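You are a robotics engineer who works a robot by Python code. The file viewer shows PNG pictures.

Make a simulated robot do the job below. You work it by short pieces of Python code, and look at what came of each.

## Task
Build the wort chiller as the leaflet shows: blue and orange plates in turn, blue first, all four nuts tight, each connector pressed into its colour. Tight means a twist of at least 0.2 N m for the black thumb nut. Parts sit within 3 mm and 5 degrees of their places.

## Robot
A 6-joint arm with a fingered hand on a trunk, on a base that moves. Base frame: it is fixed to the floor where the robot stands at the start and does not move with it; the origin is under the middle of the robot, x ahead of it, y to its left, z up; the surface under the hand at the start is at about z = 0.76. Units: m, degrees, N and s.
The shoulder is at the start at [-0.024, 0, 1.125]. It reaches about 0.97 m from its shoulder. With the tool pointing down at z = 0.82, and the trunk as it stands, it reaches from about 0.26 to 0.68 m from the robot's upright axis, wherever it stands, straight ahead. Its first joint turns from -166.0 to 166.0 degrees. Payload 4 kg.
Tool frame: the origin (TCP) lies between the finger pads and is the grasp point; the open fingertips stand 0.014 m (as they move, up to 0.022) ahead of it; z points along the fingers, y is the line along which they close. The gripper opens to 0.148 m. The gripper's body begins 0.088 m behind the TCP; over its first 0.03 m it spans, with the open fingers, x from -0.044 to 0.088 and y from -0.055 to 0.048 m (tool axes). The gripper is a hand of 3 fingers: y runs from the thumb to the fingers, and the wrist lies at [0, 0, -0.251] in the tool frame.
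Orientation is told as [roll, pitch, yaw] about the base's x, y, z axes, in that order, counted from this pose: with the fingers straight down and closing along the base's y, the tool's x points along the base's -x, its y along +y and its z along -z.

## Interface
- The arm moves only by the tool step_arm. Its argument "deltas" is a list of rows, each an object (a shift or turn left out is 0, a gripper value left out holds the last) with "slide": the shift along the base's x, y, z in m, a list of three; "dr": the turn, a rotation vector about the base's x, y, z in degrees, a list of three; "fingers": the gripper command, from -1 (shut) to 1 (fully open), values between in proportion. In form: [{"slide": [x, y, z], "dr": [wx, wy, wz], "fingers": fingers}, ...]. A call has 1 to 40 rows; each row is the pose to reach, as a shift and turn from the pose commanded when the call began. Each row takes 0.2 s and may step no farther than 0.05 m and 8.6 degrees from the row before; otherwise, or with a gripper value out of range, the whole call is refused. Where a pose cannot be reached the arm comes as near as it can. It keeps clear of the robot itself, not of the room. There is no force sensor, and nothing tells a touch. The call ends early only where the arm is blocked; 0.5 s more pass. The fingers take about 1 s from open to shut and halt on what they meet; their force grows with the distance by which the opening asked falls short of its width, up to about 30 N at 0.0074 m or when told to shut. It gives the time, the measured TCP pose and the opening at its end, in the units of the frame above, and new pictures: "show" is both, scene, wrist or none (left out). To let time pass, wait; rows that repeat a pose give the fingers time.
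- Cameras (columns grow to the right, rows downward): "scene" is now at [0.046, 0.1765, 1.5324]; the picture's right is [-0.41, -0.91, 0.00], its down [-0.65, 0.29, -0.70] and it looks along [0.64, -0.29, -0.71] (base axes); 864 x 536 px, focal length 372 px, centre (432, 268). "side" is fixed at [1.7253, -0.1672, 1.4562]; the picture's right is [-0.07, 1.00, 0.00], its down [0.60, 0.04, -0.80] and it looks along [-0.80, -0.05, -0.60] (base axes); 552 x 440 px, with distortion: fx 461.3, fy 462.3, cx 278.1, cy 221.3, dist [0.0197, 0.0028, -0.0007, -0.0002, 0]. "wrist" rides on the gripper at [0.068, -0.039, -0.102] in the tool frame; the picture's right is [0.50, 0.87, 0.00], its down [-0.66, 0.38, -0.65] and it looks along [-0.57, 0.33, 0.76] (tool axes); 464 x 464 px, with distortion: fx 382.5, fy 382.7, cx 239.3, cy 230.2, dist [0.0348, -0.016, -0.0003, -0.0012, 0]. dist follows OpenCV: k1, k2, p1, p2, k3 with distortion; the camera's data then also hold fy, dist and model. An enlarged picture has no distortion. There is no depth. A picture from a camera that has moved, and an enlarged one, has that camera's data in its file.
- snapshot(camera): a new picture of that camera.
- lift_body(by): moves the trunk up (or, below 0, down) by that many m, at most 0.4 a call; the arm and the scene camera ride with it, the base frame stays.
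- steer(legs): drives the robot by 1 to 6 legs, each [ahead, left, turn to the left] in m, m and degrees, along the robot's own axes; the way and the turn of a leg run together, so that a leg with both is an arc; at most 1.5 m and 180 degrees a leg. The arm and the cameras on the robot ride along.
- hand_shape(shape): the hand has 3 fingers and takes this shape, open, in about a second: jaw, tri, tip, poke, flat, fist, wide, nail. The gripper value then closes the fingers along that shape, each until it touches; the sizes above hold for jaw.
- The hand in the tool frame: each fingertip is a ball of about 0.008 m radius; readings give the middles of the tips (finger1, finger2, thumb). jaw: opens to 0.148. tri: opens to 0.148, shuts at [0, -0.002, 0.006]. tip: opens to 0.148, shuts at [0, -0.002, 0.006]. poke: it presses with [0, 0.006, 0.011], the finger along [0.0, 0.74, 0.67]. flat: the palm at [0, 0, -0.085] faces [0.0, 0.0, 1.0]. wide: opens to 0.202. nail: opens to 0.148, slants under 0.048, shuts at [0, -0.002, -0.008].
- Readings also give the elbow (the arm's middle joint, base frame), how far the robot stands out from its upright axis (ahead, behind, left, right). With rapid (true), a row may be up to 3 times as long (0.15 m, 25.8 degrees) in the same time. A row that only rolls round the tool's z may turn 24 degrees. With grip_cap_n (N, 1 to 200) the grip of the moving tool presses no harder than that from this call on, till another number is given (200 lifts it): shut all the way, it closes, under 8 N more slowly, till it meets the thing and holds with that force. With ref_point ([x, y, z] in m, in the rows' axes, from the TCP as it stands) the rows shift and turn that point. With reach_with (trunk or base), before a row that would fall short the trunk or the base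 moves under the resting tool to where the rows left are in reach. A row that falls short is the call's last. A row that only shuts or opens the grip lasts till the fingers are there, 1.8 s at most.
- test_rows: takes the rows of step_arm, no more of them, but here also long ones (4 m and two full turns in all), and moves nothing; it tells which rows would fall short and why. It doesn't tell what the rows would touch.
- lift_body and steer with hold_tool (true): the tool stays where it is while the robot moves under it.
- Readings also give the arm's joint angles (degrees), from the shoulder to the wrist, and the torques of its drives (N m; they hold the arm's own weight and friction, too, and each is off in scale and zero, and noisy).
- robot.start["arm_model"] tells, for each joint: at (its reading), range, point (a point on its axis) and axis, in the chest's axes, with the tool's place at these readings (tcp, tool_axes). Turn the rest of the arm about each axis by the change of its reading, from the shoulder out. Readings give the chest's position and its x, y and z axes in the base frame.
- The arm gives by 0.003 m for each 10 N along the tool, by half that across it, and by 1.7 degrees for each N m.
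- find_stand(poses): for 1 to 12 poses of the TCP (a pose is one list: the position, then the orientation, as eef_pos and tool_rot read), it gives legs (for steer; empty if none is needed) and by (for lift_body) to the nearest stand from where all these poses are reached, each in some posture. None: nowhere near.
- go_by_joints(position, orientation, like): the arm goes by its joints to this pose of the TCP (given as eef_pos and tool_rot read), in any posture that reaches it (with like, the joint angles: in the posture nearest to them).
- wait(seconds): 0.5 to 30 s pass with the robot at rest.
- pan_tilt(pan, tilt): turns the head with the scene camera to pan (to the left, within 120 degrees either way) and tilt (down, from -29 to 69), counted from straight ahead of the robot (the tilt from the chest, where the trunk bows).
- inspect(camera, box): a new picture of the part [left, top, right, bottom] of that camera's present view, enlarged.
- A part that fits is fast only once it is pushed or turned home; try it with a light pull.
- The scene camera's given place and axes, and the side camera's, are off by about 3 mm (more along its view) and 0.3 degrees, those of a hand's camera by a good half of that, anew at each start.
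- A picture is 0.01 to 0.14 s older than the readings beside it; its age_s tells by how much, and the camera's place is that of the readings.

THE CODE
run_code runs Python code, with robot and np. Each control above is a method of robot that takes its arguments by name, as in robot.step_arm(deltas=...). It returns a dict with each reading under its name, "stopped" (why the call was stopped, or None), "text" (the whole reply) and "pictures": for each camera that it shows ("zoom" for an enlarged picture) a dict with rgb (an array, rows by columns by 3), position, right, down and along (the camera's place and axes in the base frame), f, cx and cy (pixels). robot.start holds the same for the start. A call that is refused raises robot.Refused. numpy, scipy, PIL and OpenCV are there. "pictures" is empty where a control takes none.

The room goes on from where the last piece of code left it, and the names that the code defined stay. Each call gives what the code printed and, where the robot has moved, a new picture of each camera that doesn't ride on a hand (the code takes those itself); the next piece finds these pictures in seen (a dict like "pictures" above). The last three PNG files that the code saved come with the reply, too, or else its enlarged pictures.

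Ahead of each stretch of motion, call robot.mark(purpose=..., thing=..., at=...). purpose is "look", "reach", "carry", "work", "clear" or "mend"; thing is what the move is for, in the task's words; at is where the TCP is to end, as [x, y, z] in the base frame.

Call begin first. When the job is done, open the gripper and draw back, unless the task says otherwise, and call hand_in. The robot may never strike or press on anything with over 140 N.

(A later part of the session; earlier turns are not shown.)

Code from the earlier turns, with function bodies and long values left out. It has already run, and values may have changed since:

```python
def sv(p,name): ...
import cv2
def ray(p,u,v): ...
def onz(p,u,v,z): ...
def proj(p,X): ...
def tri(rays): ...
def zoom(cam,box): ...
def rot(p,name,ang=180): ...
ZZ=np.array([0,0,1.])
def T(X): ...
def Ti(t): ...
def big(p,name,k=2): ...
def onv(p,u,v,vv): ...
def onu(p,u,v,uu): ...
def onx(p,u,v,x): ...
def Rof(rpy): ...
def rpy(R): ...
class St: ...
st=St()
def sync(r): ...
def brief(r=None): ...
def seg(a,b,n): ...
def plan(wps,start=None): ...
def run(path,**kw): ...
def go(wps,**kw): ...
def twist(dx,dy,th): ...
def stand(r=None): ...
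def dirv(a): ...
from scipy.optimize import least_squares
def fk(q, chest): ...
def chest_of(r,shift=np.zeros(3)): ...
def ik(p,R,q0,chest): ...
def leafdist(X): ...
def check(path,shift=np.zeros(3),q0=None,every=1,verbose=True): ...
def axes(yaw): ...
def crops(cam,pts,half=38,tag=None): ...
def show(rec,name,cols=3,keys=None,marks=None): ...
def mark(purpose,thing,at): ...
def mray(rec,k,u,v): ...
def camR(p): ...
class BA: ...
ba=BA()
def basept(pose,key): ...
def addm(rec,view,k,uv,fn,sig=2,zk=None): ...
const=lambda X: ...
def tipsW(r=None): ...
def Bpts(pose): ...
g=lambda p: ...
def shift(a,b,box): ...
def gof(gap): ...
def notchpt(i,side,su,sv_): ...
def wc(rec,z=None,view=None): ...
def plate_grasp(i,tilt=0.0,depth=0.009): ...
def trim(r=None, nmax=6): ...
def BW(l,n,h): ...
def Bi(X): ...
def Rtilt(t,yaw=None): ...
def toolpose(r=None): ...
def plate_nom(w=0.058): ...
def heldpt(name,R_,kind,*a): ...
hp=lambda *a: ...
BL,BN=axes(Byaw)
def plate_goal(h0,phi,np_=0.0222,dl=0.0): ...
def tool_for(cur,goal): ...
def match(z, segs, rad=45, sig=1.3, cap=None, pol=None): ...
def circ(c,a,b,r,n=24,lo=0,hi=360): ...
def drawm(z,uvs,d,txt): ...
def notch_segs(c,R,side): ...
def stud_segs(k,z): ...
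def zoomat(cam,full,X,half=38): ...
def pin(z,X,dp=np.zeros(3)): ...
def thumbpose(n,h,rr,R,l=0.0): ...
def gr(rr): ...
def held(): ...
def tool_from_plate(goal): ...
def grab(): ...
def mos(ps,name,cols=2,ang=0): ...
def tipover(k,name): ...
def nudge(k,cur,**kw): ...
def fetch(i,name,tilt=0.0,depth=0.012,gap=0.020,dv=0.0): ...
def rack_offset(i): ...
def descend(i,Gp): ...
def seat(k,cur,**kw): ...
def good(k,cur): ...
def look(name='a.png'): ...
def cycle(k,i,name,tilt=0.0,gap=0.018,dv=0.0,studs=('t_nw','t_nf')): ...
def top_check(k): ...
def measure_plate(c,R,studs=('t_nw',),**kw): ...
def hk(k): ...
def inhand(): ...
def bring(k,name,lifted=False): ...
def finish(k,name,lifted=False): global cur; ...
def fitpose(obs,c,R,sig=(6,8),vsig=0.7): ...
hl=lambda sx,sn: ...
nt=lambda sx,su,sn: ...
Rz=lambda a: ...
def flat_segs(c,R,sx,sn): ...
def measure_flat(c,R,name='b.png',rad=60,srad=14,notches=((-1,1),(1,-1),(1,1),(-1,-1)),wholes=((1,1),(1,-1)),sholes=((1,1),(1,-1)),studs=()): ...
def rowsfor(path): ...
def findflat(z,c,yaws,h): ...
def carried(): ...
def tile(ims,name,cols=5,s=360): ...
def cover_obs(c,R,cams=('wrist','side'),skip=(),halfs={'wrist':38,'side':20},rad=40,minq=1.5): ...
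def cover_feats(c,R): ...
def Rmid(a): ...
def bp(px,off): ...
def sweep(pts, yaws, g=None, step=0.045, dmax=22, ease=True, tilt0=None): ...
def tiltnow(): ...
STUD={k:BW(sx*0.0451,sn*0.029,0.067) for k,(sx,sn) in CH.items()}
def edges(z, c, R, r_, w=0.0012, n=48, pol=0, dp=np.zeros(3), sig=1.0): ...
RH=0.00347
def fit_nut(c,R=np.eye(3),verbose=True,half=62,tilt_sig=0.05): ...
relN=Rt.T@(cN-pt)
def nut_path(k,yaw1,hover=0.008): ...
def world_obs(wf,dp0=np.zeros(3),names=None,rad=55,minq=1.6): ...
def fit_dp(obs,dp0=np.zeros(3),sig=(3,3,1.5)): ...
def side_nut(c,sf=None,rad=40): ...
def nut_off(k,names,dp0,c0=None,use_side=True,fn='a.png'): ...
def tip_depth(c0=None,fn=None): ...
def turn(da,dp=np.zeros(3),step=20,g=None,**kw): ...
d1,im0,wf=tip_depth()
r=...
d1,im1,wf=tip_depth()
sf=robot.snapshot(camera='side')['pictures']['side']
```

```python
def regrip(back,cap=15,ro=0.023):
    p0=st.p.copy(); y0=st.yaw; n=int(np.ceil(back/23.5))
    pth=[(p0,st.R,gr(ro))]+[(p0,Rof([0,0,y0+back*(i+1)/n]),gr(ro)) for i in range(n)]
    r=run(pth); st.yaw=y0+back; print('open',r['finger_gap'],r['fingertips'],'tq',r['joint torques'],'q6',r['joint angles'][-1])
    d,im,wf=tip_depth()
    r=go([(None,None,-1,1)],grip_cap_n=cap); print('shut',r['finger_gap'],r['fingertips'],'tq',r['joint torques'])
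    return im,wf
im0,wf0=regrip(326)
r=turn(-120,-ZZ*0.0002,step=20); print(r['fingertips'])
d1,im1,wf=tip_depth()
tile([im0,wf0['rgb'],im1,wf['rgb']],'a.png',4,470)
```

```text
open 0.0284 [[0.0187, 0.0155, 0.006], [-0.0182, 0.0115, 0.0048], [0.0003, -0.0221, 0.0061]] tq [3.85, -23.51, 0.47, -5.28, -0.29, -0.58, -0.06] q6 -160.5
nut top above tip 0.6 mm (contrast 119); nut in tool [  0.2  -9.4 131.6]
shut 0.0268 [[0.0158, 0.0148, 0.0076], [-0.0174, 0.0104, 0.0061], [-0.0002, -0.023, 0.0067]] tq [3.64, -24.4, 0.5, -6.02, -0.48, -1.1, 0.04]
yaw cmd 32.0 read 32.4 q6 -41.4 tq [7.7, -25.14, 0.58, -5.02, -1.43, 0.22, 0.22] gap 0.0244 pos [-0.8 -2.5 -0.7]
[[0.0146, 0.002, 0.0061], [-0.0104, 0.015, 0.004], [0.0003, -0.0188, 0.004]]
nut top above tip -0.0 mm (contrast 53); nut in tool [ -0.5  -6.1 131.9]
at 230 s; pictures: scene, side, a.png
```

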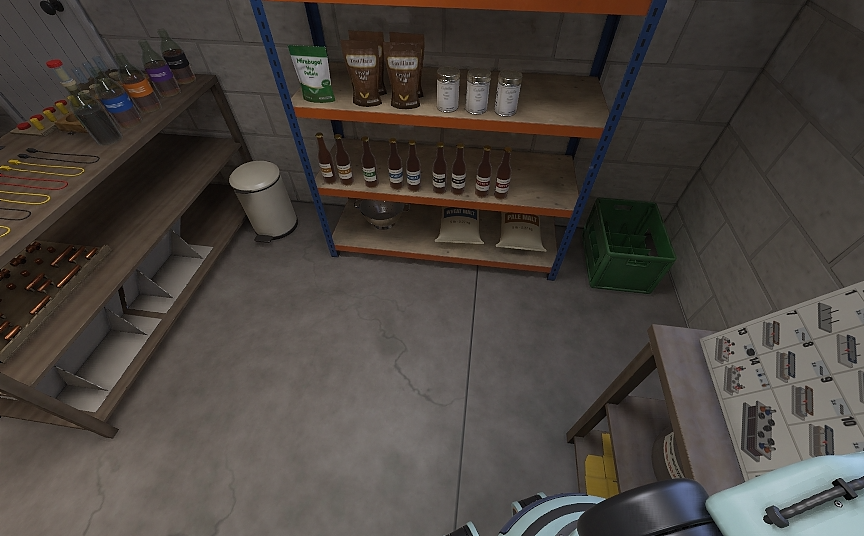

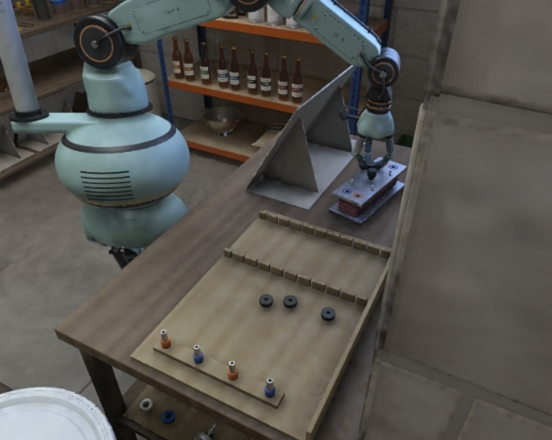

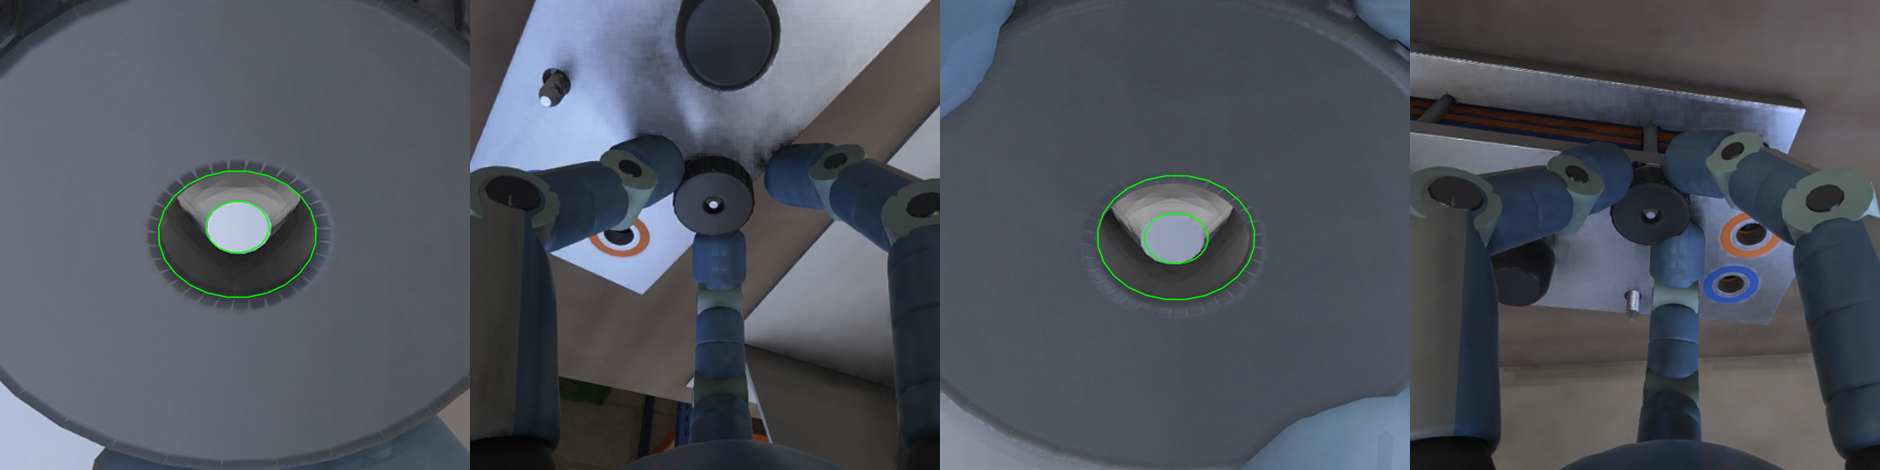

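```python
sf=robot.snapshot(camera='side')['pictures']['side']; wf=robot.snapshot(camera='wrist')['pictures']['wrist']
gam=lambda im,g_=0.6:(255*(im/255.)**g_).astype(np.uint8)
tile([gam(zoomat('side',sf,STUD['a'],18)['rgb']),gam(zoomat('wrist',wf,STUD['a'],110)['rgb'])],'a.png',2,930)
print((Bi(st.p)-Bi(st.stud))*1e3); print(st.r['text'])
```

```text
[ 2.8883 -0.9436 -1.2279]
time: 230.4
eef_pos: [0.6426, 0.0016, 0.8405]
tool_rot: [0.0, 0.5, 32.4]
finger_gap: 0.0244
shape: jaw
fingertips: [[0.0146, 0.002, 0.0061], [-0.0104, 0.015, 0.004], [0.0003, -0.0188, 0.004]]
joint angles: [98.6, 65.7, 0.0, 59.2, 9.4, 56.8, -41.4]
joint torques: [7.7, -25.14, 0.58, -5.02, -1.43, 0.22, 0.22]
elbow: [0.6034, -0.305, 1.2535]
joints allow a turn about the tool's z of: [210.0, -130.0]
trunk travel left (down, up): [-0.275, 0.042]
robot x, y, heading: [0.5737, -0.6574, -174.8]
stands out: [0.26, 0.277, 0.354, 0.713]
chest position: [0.6258, -0.6552, 1.1292]
chest axes: [[-0.9875, -0.0848, -0.1329], [0.0855, -0.9963, 0.0002], [-0.1324, -0.0112, 0.9911]]
head pan, tilt: [-20.0, 50.1]
at 230 s; pictures: a.png
```

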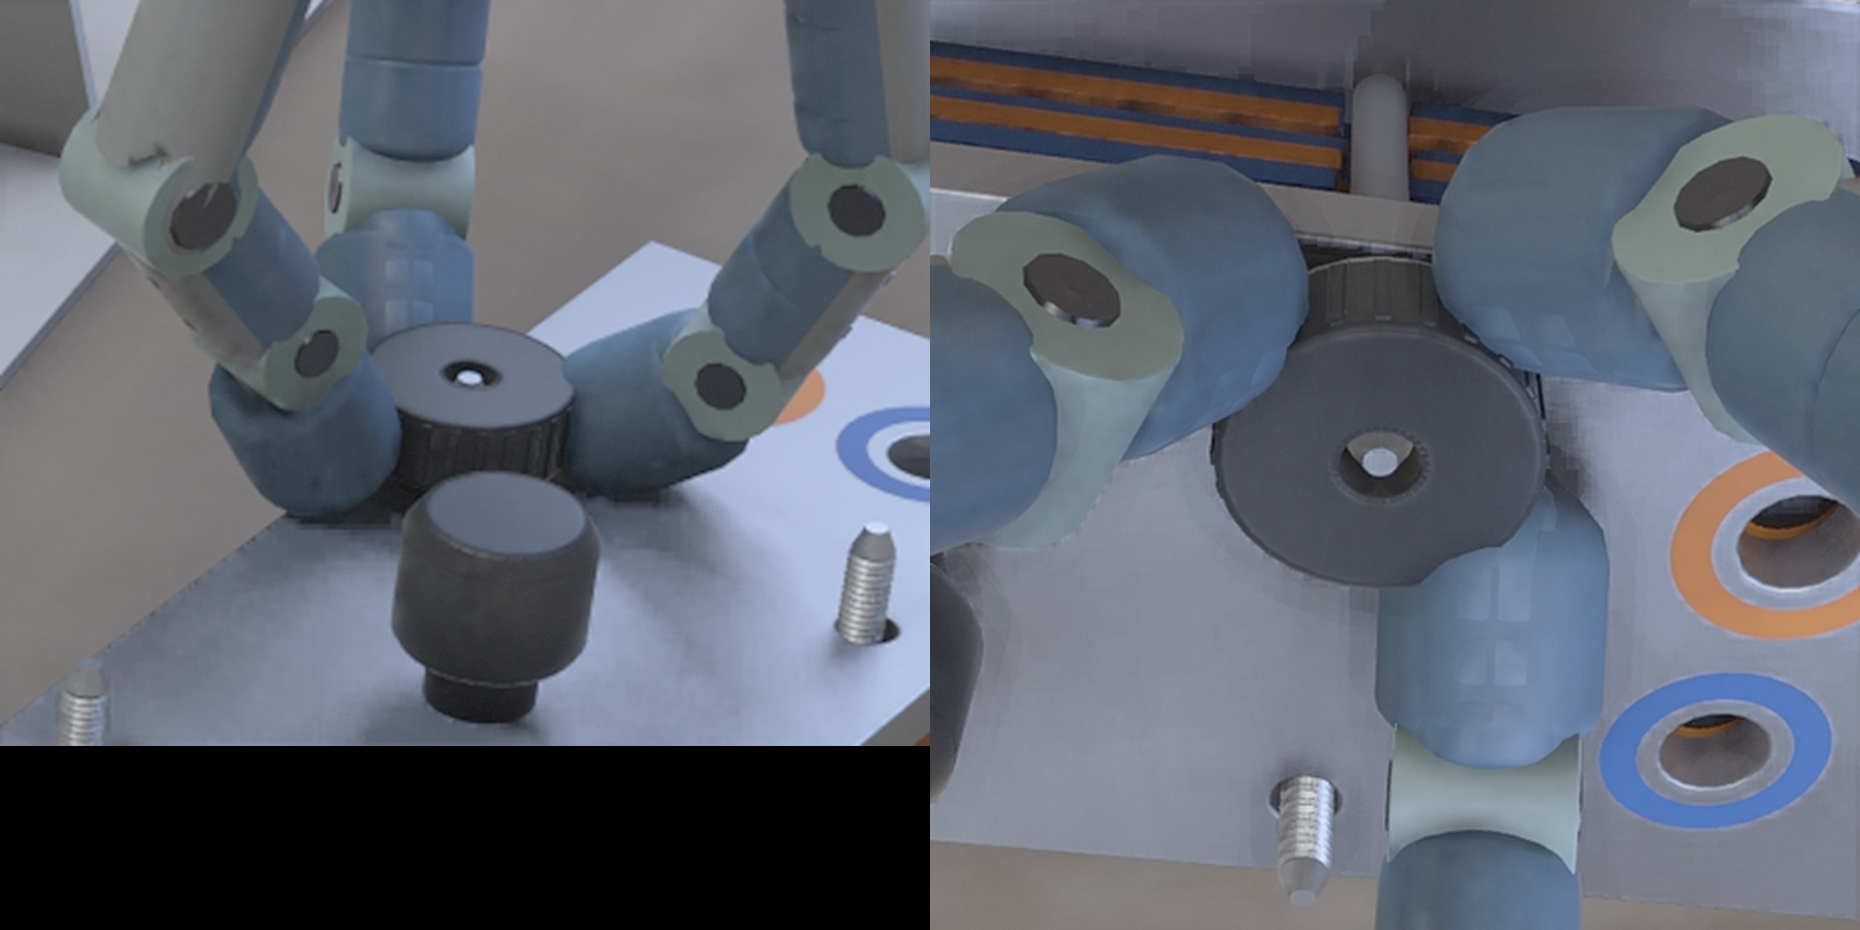

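```python
mark('mend','black thumb nut',st.p+ZZ*0.0027)
r=go([(st.p+ZZ*0.0027,None,gr(0.0235),2)]); print(r['fingertips'],r['joint torques'],(Bi(np.array(r['eef_pos']))-Bi(st.stud))*1e3)
d0,im0,wf0=tip_depth()
mark('work','black thumb nut',st.p)
r=go([(None,None,-1,1)],grip_cap_n=200); print('shut',r['finger_gap'],r['fingertips'],'tq',r['joint torques'])
d0,im1,wf1=tip_depth()
r=turn(-45,step=15); print(r['fingertips'])
d1,im2,wf2=tip_depth()
tile([im0,im1,im2]+[gam(w_['rgb']) for w_ in (wf0,wf1,wf2)],'a.png',3,600)
```

```text
[[0.018, 0.0034, 0.0069], [-0.0141, 0.0171, 0.0056], [-0.0003, -0.0227, 0.0041]] [3.93, -27.08, 0.43, -5.41, -0.27, 0.09, 0.08] [ 2.3066 -1.4083  2.2307]
nut top above tip -0.0 mm (contrast 45); nut in tool [  2.4  -8.5 134.1]
shut 0.0212 [[0.0134, 0.0038, 0.0052], [-0.0174, 0.0111, 0.0035], [0.0, -0.0147, 0.0045]] tq [4.11, -29.19, 0.27, -7.8, -0.1, -0.75, -0.06]
nut top above tip 0.1 mm (contrast 32); nut in tool [  2.6  -6.9 134.9]
yaw cmd -13.0 read -13.0 q6 4.0 tq [6.14, -28.12, 0.5, -7.05, -0.81, -0.32, 0.12] gap 0.0212 pos [ 0.4 -1.7  2.5]
[[0.0156, 0.0029, 0.0051], [-0.0157, 0.0119, 0.004], [0.0, -0.0147, 0.0045]]
nut top above tip 0.2 mm (contrast 31); nut in tool [  3.7  -7.1 133.1]
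at 234 s; pictures: scene, side, a.png
```

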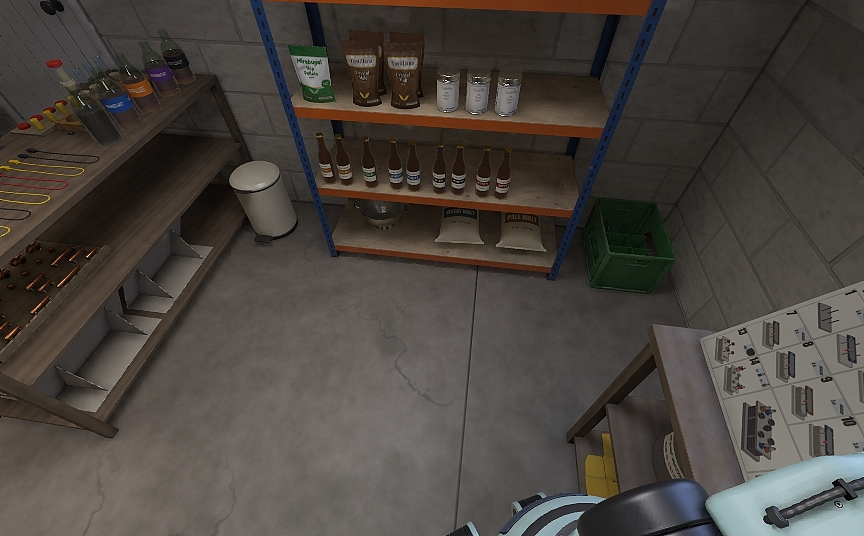

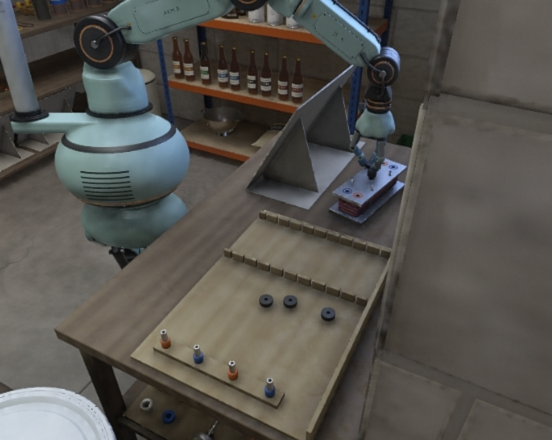

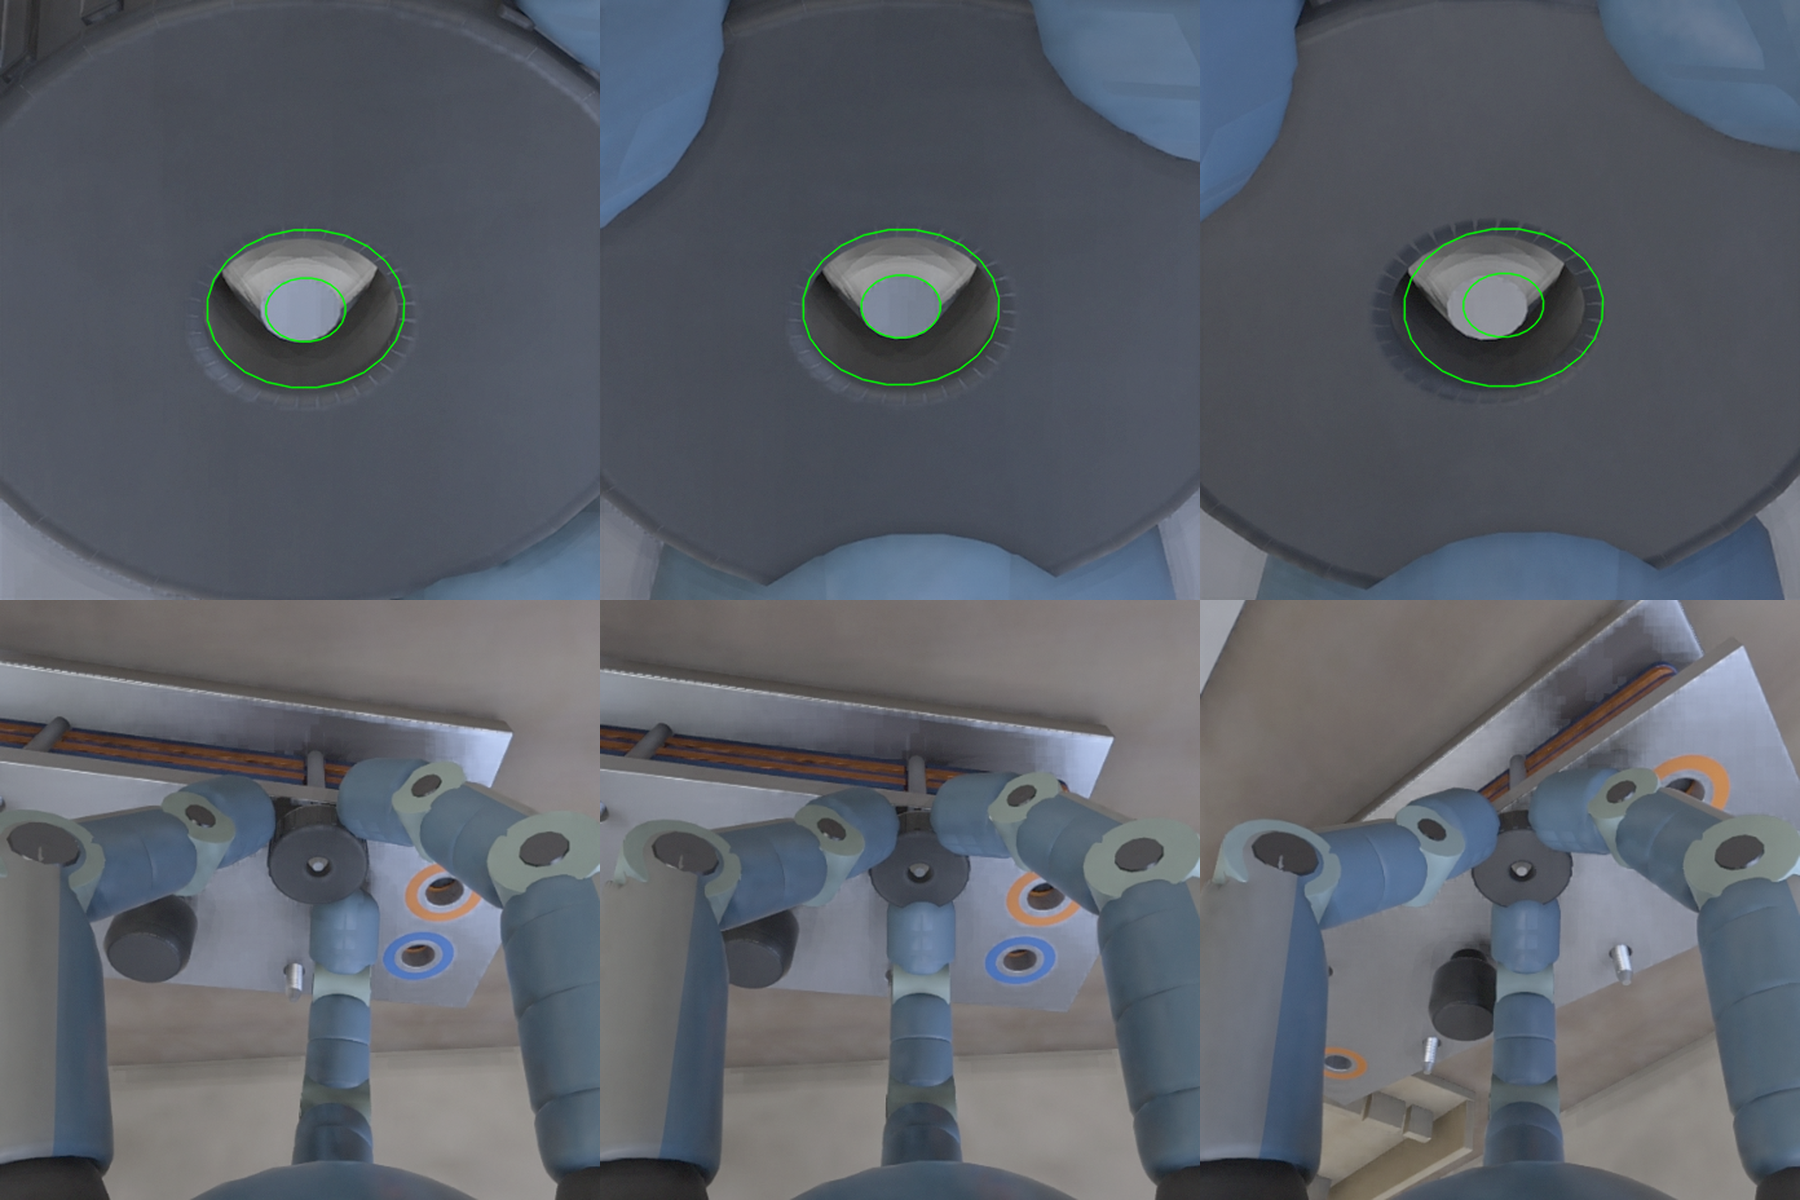

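```python
ims=[]
for i in range(4):
    r=turn(-40,step=20); print(r['fingertips'])
    wf=robot.snapshot(camera='wrist')['pictures']['wrist']; pt,Rt=toolpose(); ims.append(gam(zoomat('wrist',wf,pt,60)['rgb']))
    if r['joint torques'][-1]>0.2: break
tile(ims,'a.png',4,470)
```

```text
yaw cmd -53.0 read -53.1 q6 44.2 tq [5.81, -26.22, 0.23, -4.57, -1.09, 0.93, 0.09] gap 0.0215 pos [-1.6 -1.   1.6]
[[0.0132, 0.005, 0.0052], [-0.0178, 0.0107, 0.0047], [0.0, -0.0147, 0.0045]]
yaw cmd -93.0 read -93.1 q6 84.2 tq [4.72, -26.84, -0.02, -2.58, -0.69, 2.2, 0.13] gap 0.0214 pos [-1.5  2.3  0.9]
[[0.0138, 0.0044, 0.0056], [-0.0175, 0.0096, 0.0049], [0.0, -0.0147, 0.0045]]
yaw cmd -133.0 read -133.2 q6 124.3 tq [1.64, -26.04, 0.29, -2.73, 0.22, 2.59, 0.14] gap 0.0212 pos [1.1 3.9 1.6]
[[0.014, 0.0042, 0.0047], [-0.0188, 0.0089, 0.0051], [0.0, -0.0147, 0.0045]]
yaw cmd -173.0 read -173.2 q6 164.5 tq [-1.11, -27.9, 0.26, -4.48, 1.2, 1.61, 0.13] gap 0.0212 pos [3.3 3.1 1.2]
[[0.014, 0.0042, 0.0047], [-0.0188, 0.0089, 0.0051], [-0.0007, -0.0162, 0.004]]
at 237 s; pictures: scene, side, a.png
```

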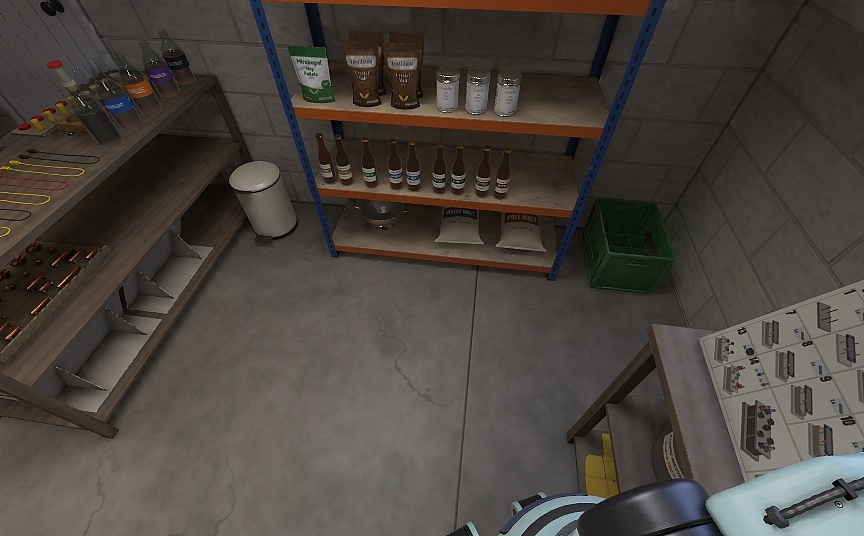

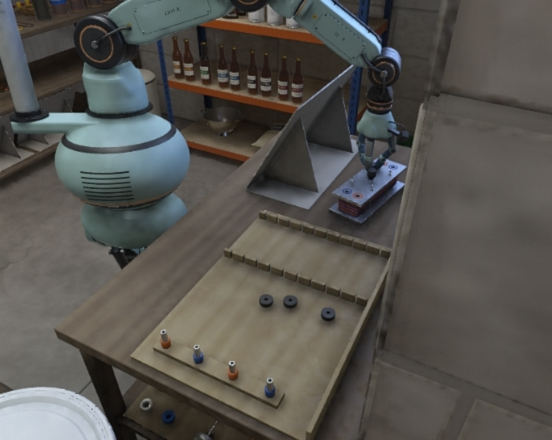

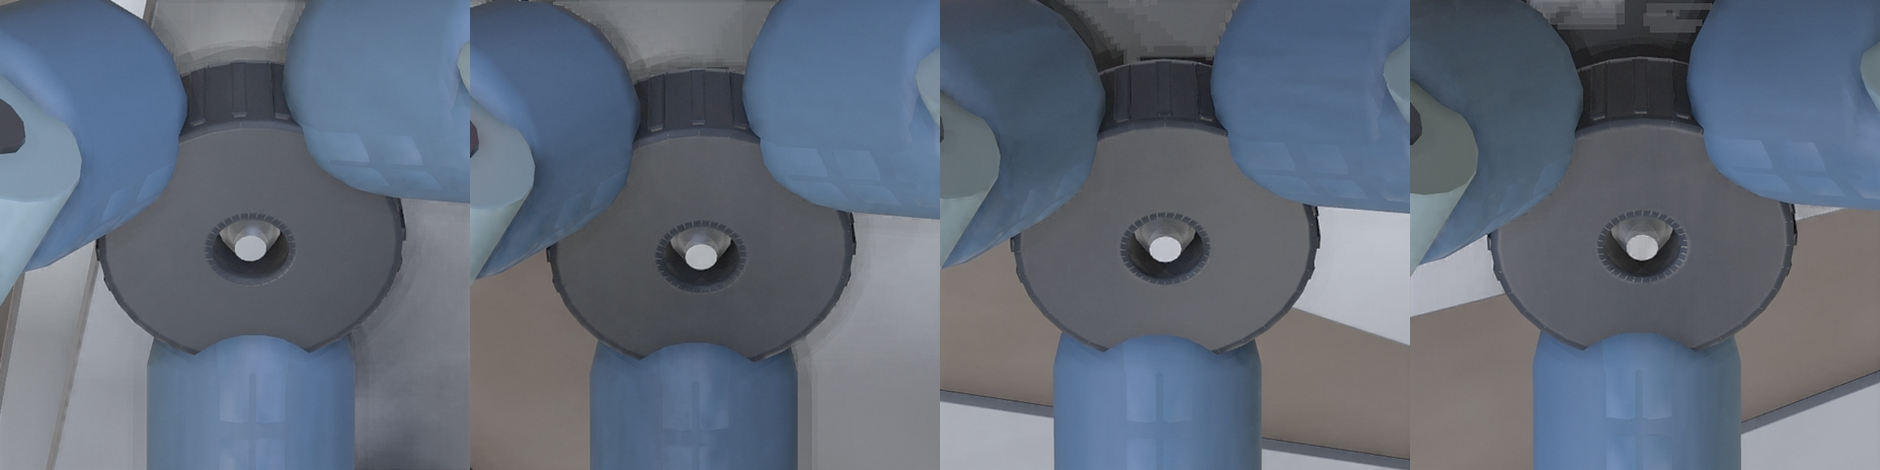

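```python
def regrip(back,cap=15,ro=0.023,dp=np.zeros(3)):
    p0=st.p+dp; y0=st.yaw; n=int(np.ceil(back/23.5))
    pth=[(p0,st.R,gr(ro))]+[(p0,Rof([0,0,y0+back*(i+1)/n]),gr(ro)) for i in range(n)]
    r=run(pth); st.yaw=y0+back; print('open',r['finger_gap'],r['fingertips'],'tq',r['joint torques'],'q6',r['joint angles'][-1],'pos',np.round((Bi(np.array(r['eef_pos']))-Bi(st.stud))*1e3,1))
    d,im,wf=tip_depth()
    r=go([(None,None,-1,1)],grip_cap_n=cap); print('shut',r['finger_gap'],r['fingertips'],'tq',r['joint torques'])
    return im,wf
im0,wf0=regrip(325,cap=20,dp=-BL*0.0005+BN*0.001)
ims=[im0,gam(wf0['rgb'])]
for da in (-60,-60):
    r=turn(da,step=20); print(r['fingertips'])
    wf=robot.snapshot(camera='wrist')['pictures']['wrist']; pt,Rt=toolpose(); ims.append(gam(zoomat('wrist',wf,pt,60)['rgb']))
    if r['joint torques'][-1]>0.2: break
tile(ims,'a.png',4,470)
```

```text
open 0.0282 [[0.0163, 0.0082, 0.0056], [-0.0193, 0.0103, 0.0049], [0.0001, -0.0205, 0.0054]] tq [2.92, -27.05, 0.66, -5.98, 0.11, -0.34, 0.1] q6 -160.4 pos [1.9 0.3 2.7]
nut top above tip 0.2 mm (contrast 85); nut in tool [  1.5  -9.5 130.2]
shut 0.0252 [[0.0157, 0.0078, 0.005], [-0.0171, 0.0091, 0.0047], [-0.0003, -0.0188, 0.0048]] tq [3.48, -26.48, 0.63, -6.42, -0.09, -0.2, 0.09]
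yaw cmd 92.0 read 92.0 q6 -100.8 tq [5.06, -29.89, 0.5, -6.72, -0.45, 0.17, 0.04] gap 0.0253 pos [1.1 1.7 2.2]
[[0.0157, 0.0078, 0.005], [-0.0163, 0.0073, 0.0035], [-0.0001, -0.0174, 0.0038]]
yaw cmd 32.0 read 31.6 q6 -40.8 tq [2.87, -29.02, 0.58, -7.15, 0.19, 0.35, 0.11] gap 0.0253 pos [1.5 1.6 2. ]
[[0.0157, 0.0078, 0.005], [-0.015, 0.0088, 0.0043], [-0.0001, -0.0174, 0.0038]]
at 244 s; pictures: scene, side, a.png
```

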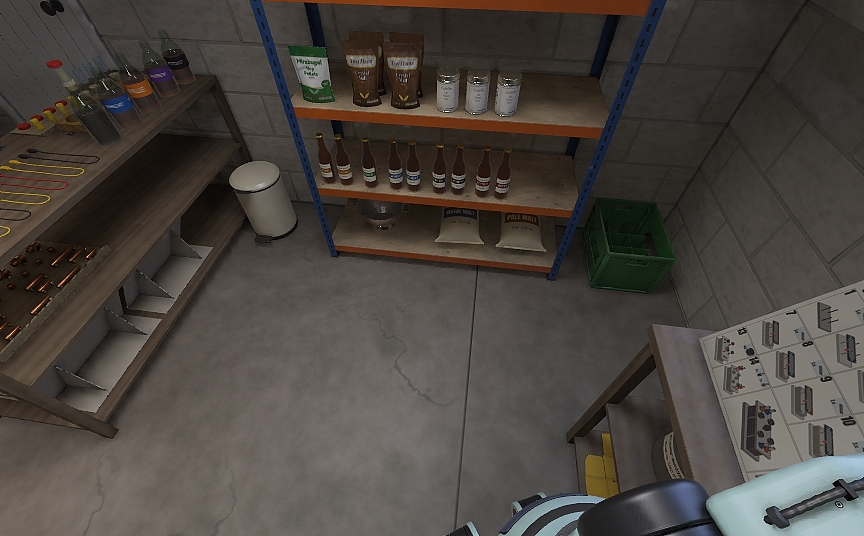

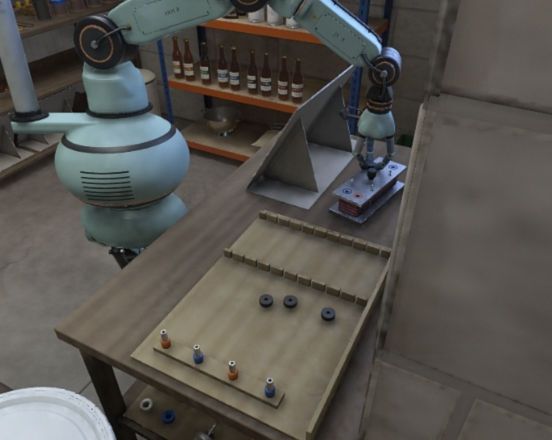

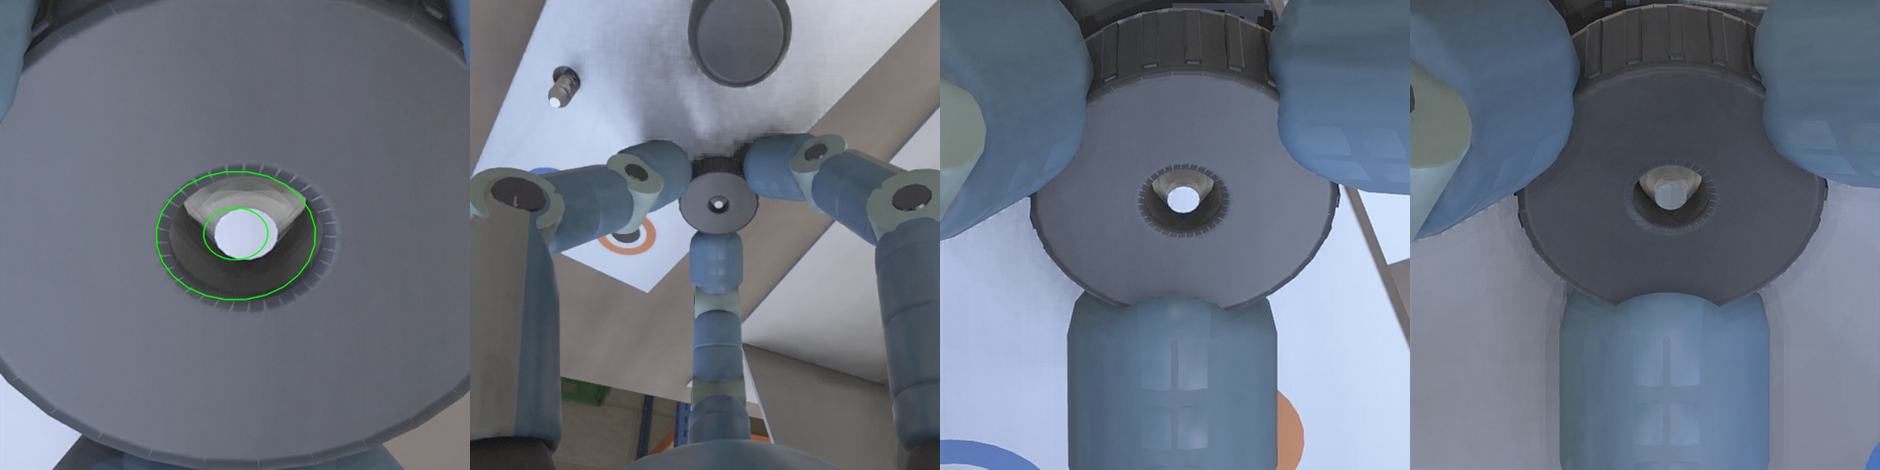

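```python
def tipd(wf=None,show=True):
    wf=wf or robot.snapshot(camera='wrist')['pictures']['wrist']
    wq=ba.corr(ba.par,'wrist',None,wf,wf); Rc=camR(wq)
    c=wq['position']+Rc@np.array([0.001,-0.0088,0.1325])
    z=zoomat('wrist',wf,c,39)
    d,q_,_=match(z,[circ(c,BL,BN,0.0014)]*3+[circ(c,BL,BN,0.0035)],rad=70,sig=1.5)
    uv=pin(z,c)+d; c=onz(z,uv[0],uv[1],c[2]); o=z['position']
    def fitc(c,r_,w_,pol,keep=None):
        for w2 in (w_,w_*0.6,w_*0.4):
            E=edges(z,c,np.eye(3),r_,w2,n=60,pol=pol,sig=0.8)
            P_=np.array([onz(z,e[1][0],e[1][1],c[2]) for e in E])
            if keep is not None: P_=P_[keep(P_-c)]
            s_=least_squares(lambda x:(np.linalg.norm(P_[:,:2]-c[:2]-x*1e-3,axis=1)-r_)/0.00005,np.zeros(2),loss='cauchy')
            c=c+np.r_[s_.x*1e-3,0]
        return c,int((np.abs(s_.fun)<2).sum()),len(P_)
    f_=c-o; tanv=np.linalg.norm(f_[:2])/abs(f_[2]); f_[2]=0; f_/=np.linalg.norm(f_)
    ct,n1_,m1=fitc(c,0.0014,0.0007,-1,keep=lambda D:D@f_>-0.0006)
    ch,n2_,m2=fitc(c,0.0034,0.0009,1,keep=lambda D:D@f_>-0.0008)
    dep=-((ct-ch)@f_)/tanv
    im=gam(z['rgb']); u0=pin(z,ch); k=3
    im=cv2.resize(im,None,fx=k,fy=k,interpolation=cv2.INTER_CUBIC)
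    for c_,r_ in [(ch,0.0034),(ct,0.0014)]: cv2.polylines(im,[np.int32((proj(z,circ(c_,BL,BN,r_))*k+1)*8)],False,(0,255,0),1,cv2.LINE_AA,3)
    x,y=np.int32(u0*k); im=im[max(0,y-300):y+300,max(0,x-300):x+300].copy(); cv2.putText(im,'%.2f'%(dep*1e3),(10,40),0,1.2,(255,255,0),2)
    if show: print('hole rim above tip %.2f mm, sideways %.2f'%(dep*1e3,np.cross(f_,ct-ch)[2]*1e3),(n1_,m1,n2_,m2))
    return dep,im
d,im=tipd()
sf=robot.snapshot(camera='side')['pictures']['side']
tile([im,gam(zoomat('side',sf,STUD['a'],14)['rgb'])],'a.png',2,900)
```

```text
hole rim above tip 0.11 mm, sideways -0.01 (34, 37, 25, 32)
at 244 s; pictures: a.png
```

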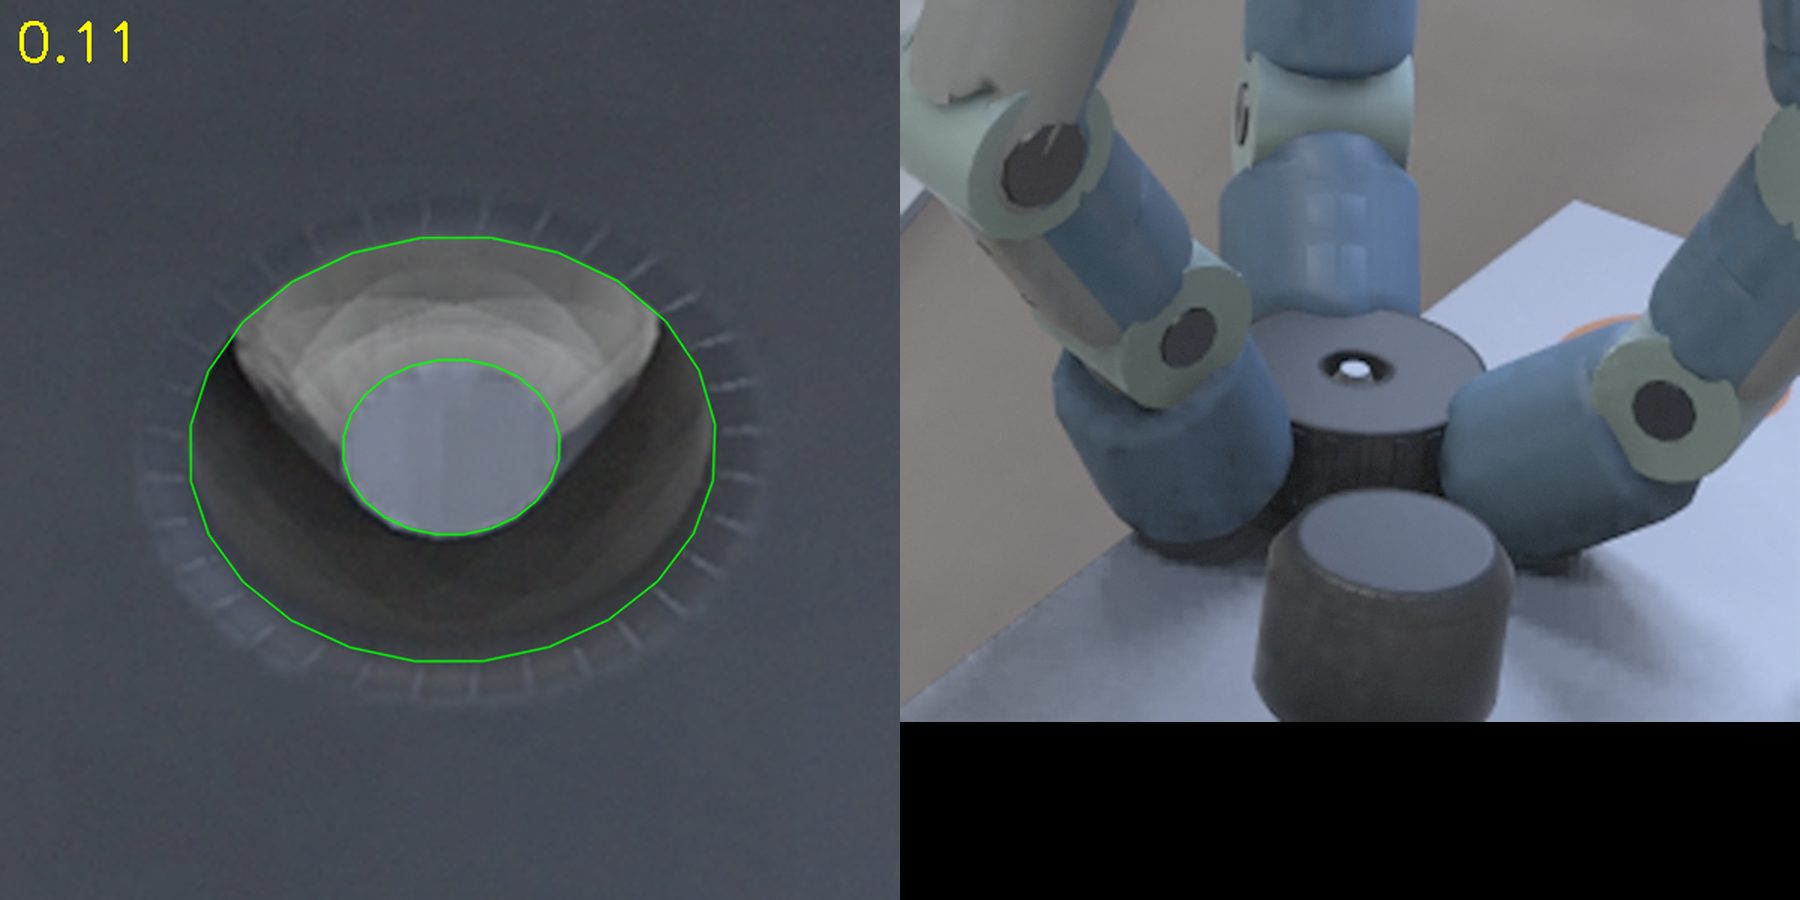

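```python
old=[cv2.resize(ims[0][137:337,146:346],None,fx=3,fy=3,interpolation=cv2.INTER_CUBIC)]
def ribs(wf):
    wq=ba.corr(ba.par,'wrist',None,wf,wf); c=wq['position']+camR(wq)@np.array([0.001,-0.0088,0.1325])
    return gam(zoom('wrist',[180,140,300,260])['rgb'],0.5)
wf=robot.snapshot(camera='wrist')['pictures']['wrist']; A=[ribs(wf)]; B=[im]
for da in (-37.5,-67.5):
    r=turn(da,step=20); print(r['fingertips'])
    wf=robot.snapshot(camera='wrist')['pictures']['wrist']; A.append(ribs(wf)); B.append(tipd(wf)[1])
    if r['joint torques'][-1]>0.2: break
tile(A+[np.zeros((10,10,3),np.uint8)]*(4-len(A))+B+old,'a.png',4,470)
```

```text
yaw cmd -5.5 read -6.0 q6 -3.4 tq [2.76, -28.42, 0.45, -7.05, 0.16, -0.09, 0.08] gap 0.0253 pos [3.5 1.3 1.1]
[[0.0157, 0.0078, 0.005], [-0.015, 0.0088, 0.0043], [-0.0001, -0.0174, 0.0038]]
hole rim above tip 0.10 mm, sideways -0.26 (38, 38, 20, 32)
yaw cmd -73.0 read -73.0 q6 64.1 tq [4.09, -30.13, 0.63, -8.59, -0.07, -0.22, 0.0] gap 0.025 pos [ 2.4 -0.9  2.2]
[[0.0149, 0.0088, 0.0046], [-0.0146, 0.0082, 0.0049], [-0.0001, -0.0174, 0.0038]]
hole rim above tip 0.65 mm, sideways -0.02 (39, 39, 23, 33)
at 247 s; pictures: scene, side, a.png
```

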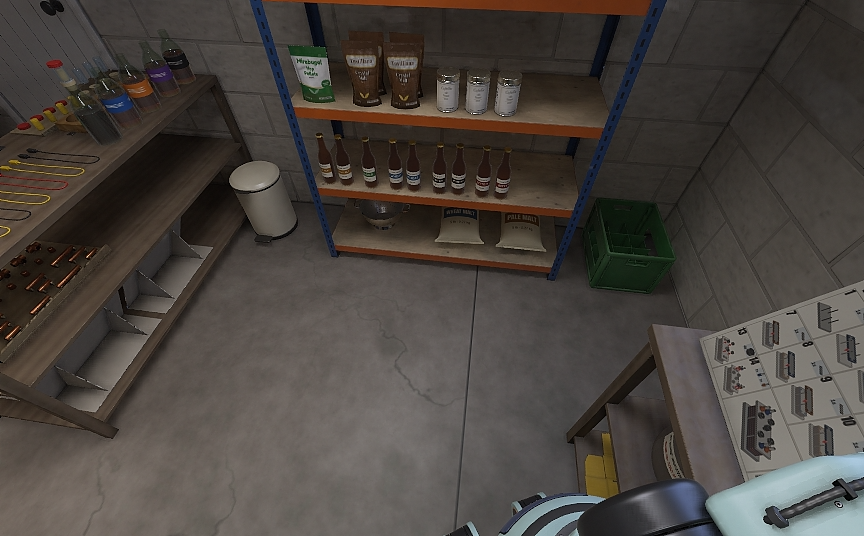

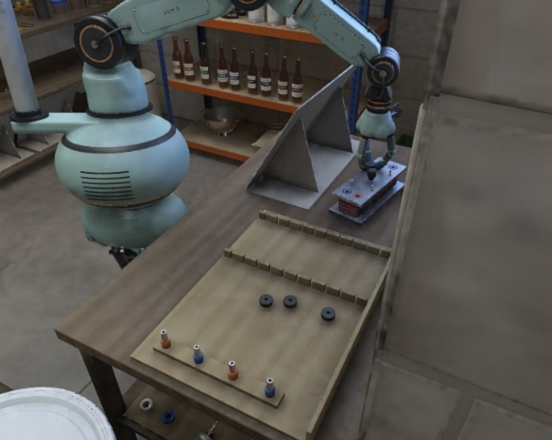

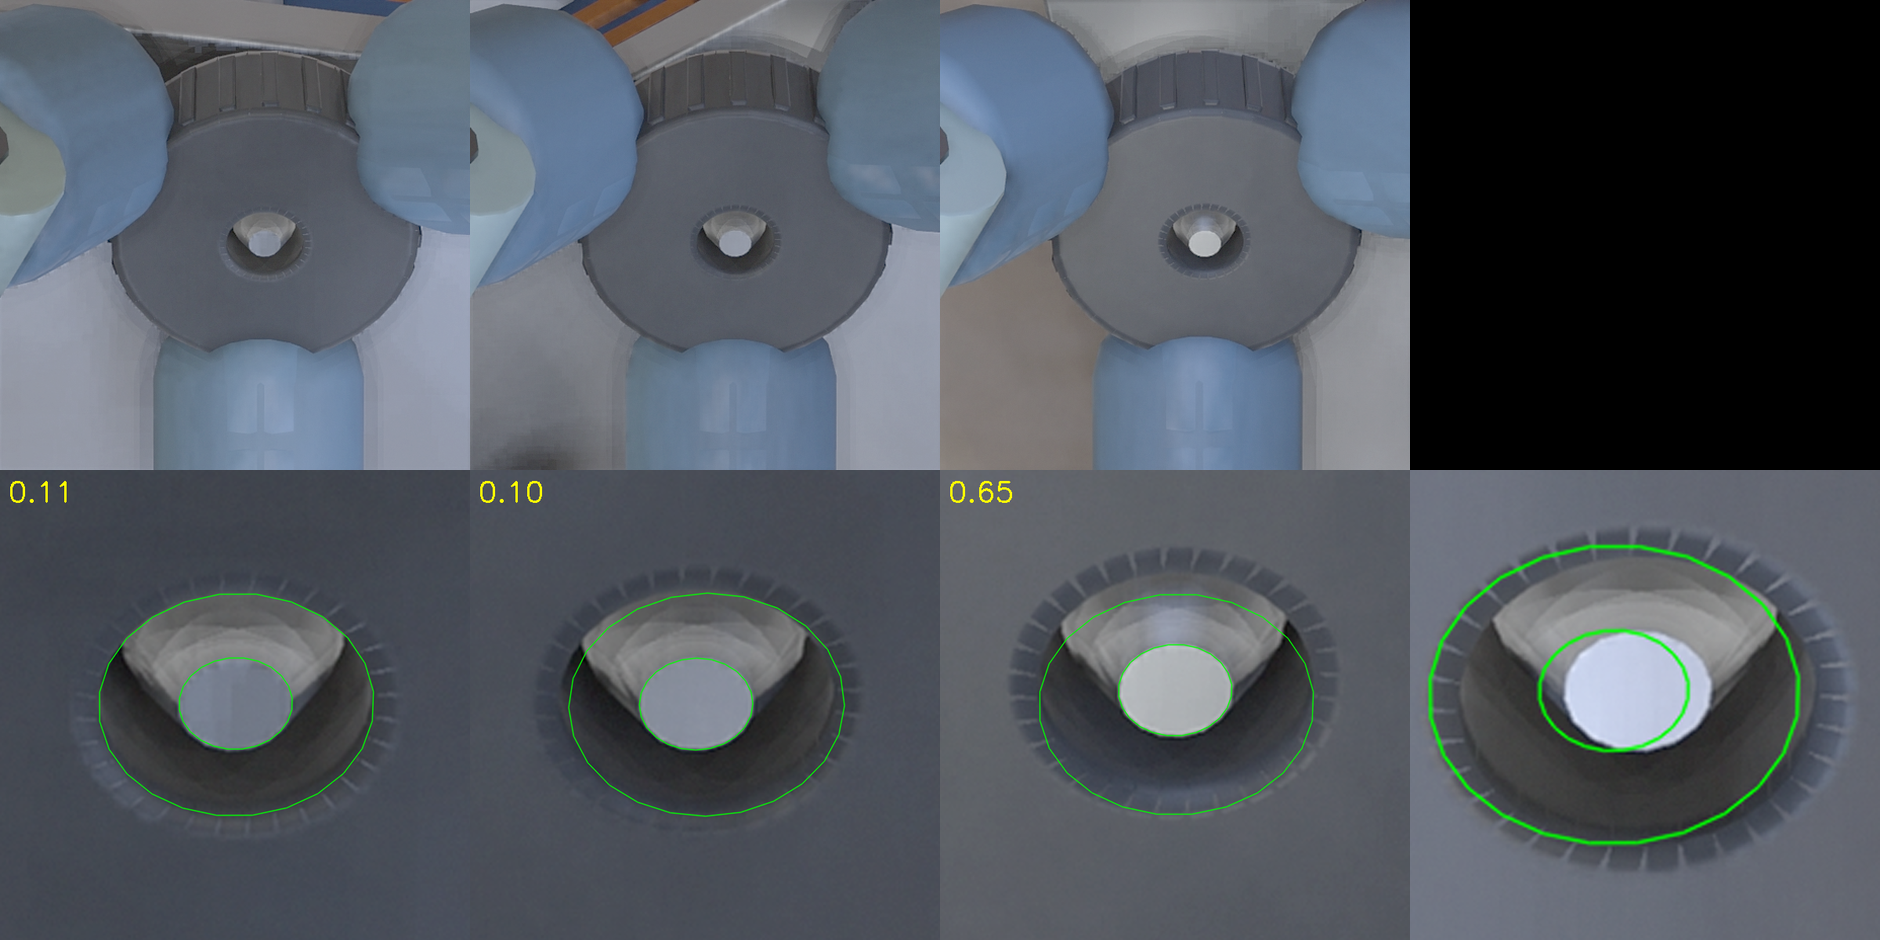

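```python
A=[];B=[]
for da in (-52.5,-49):
    r=turn(da,-ZZ*0.0002,step=20); print(r['fingertips'])
    wf=robot.snapshot(camera='wrist')['pictures']['wrist']; A.append(ribs(wf)); B.append(tipd(wf)[1])
    if r['joint torques'][-1]>0.2: break
tile(A+B,'a.png',4,470)
```

```text
yaw cmd -125.5 read -125.7 q6 116.9 tq [4.03, -30.56, 0.89, -7.99, -0.15, -0.29, 0.09] gap 0.025 pos [ 1.9 -0.7  2.1]
[[0.0149, 0.0088, 0.0046], [-0.0146, 0.0082, 0.0049], [-0.0001, -0.0174, 0.0038]]
hole rim above tip 0.14 mm, sideways -0.46 (38, 38, 17, 31)
yaw cmd -174.5 read -175.1 q6 166.2 tq [4.94, -31.52, 0.33, -7.87, -0.44, 0.33, 0.1] gap 0.0249 pos [1.6 1.  1.9]
[[0.0149, 0.0088, 0.0046], [-0.0146, 0.0082, 0.0049], [-0.0001, -0.0174, 0.0038]]
hole rim above tip 0.23 mm, sideways 0.26 (39, 39, 12, 31)
at 249 s; pictures: scene, side, a.png
```

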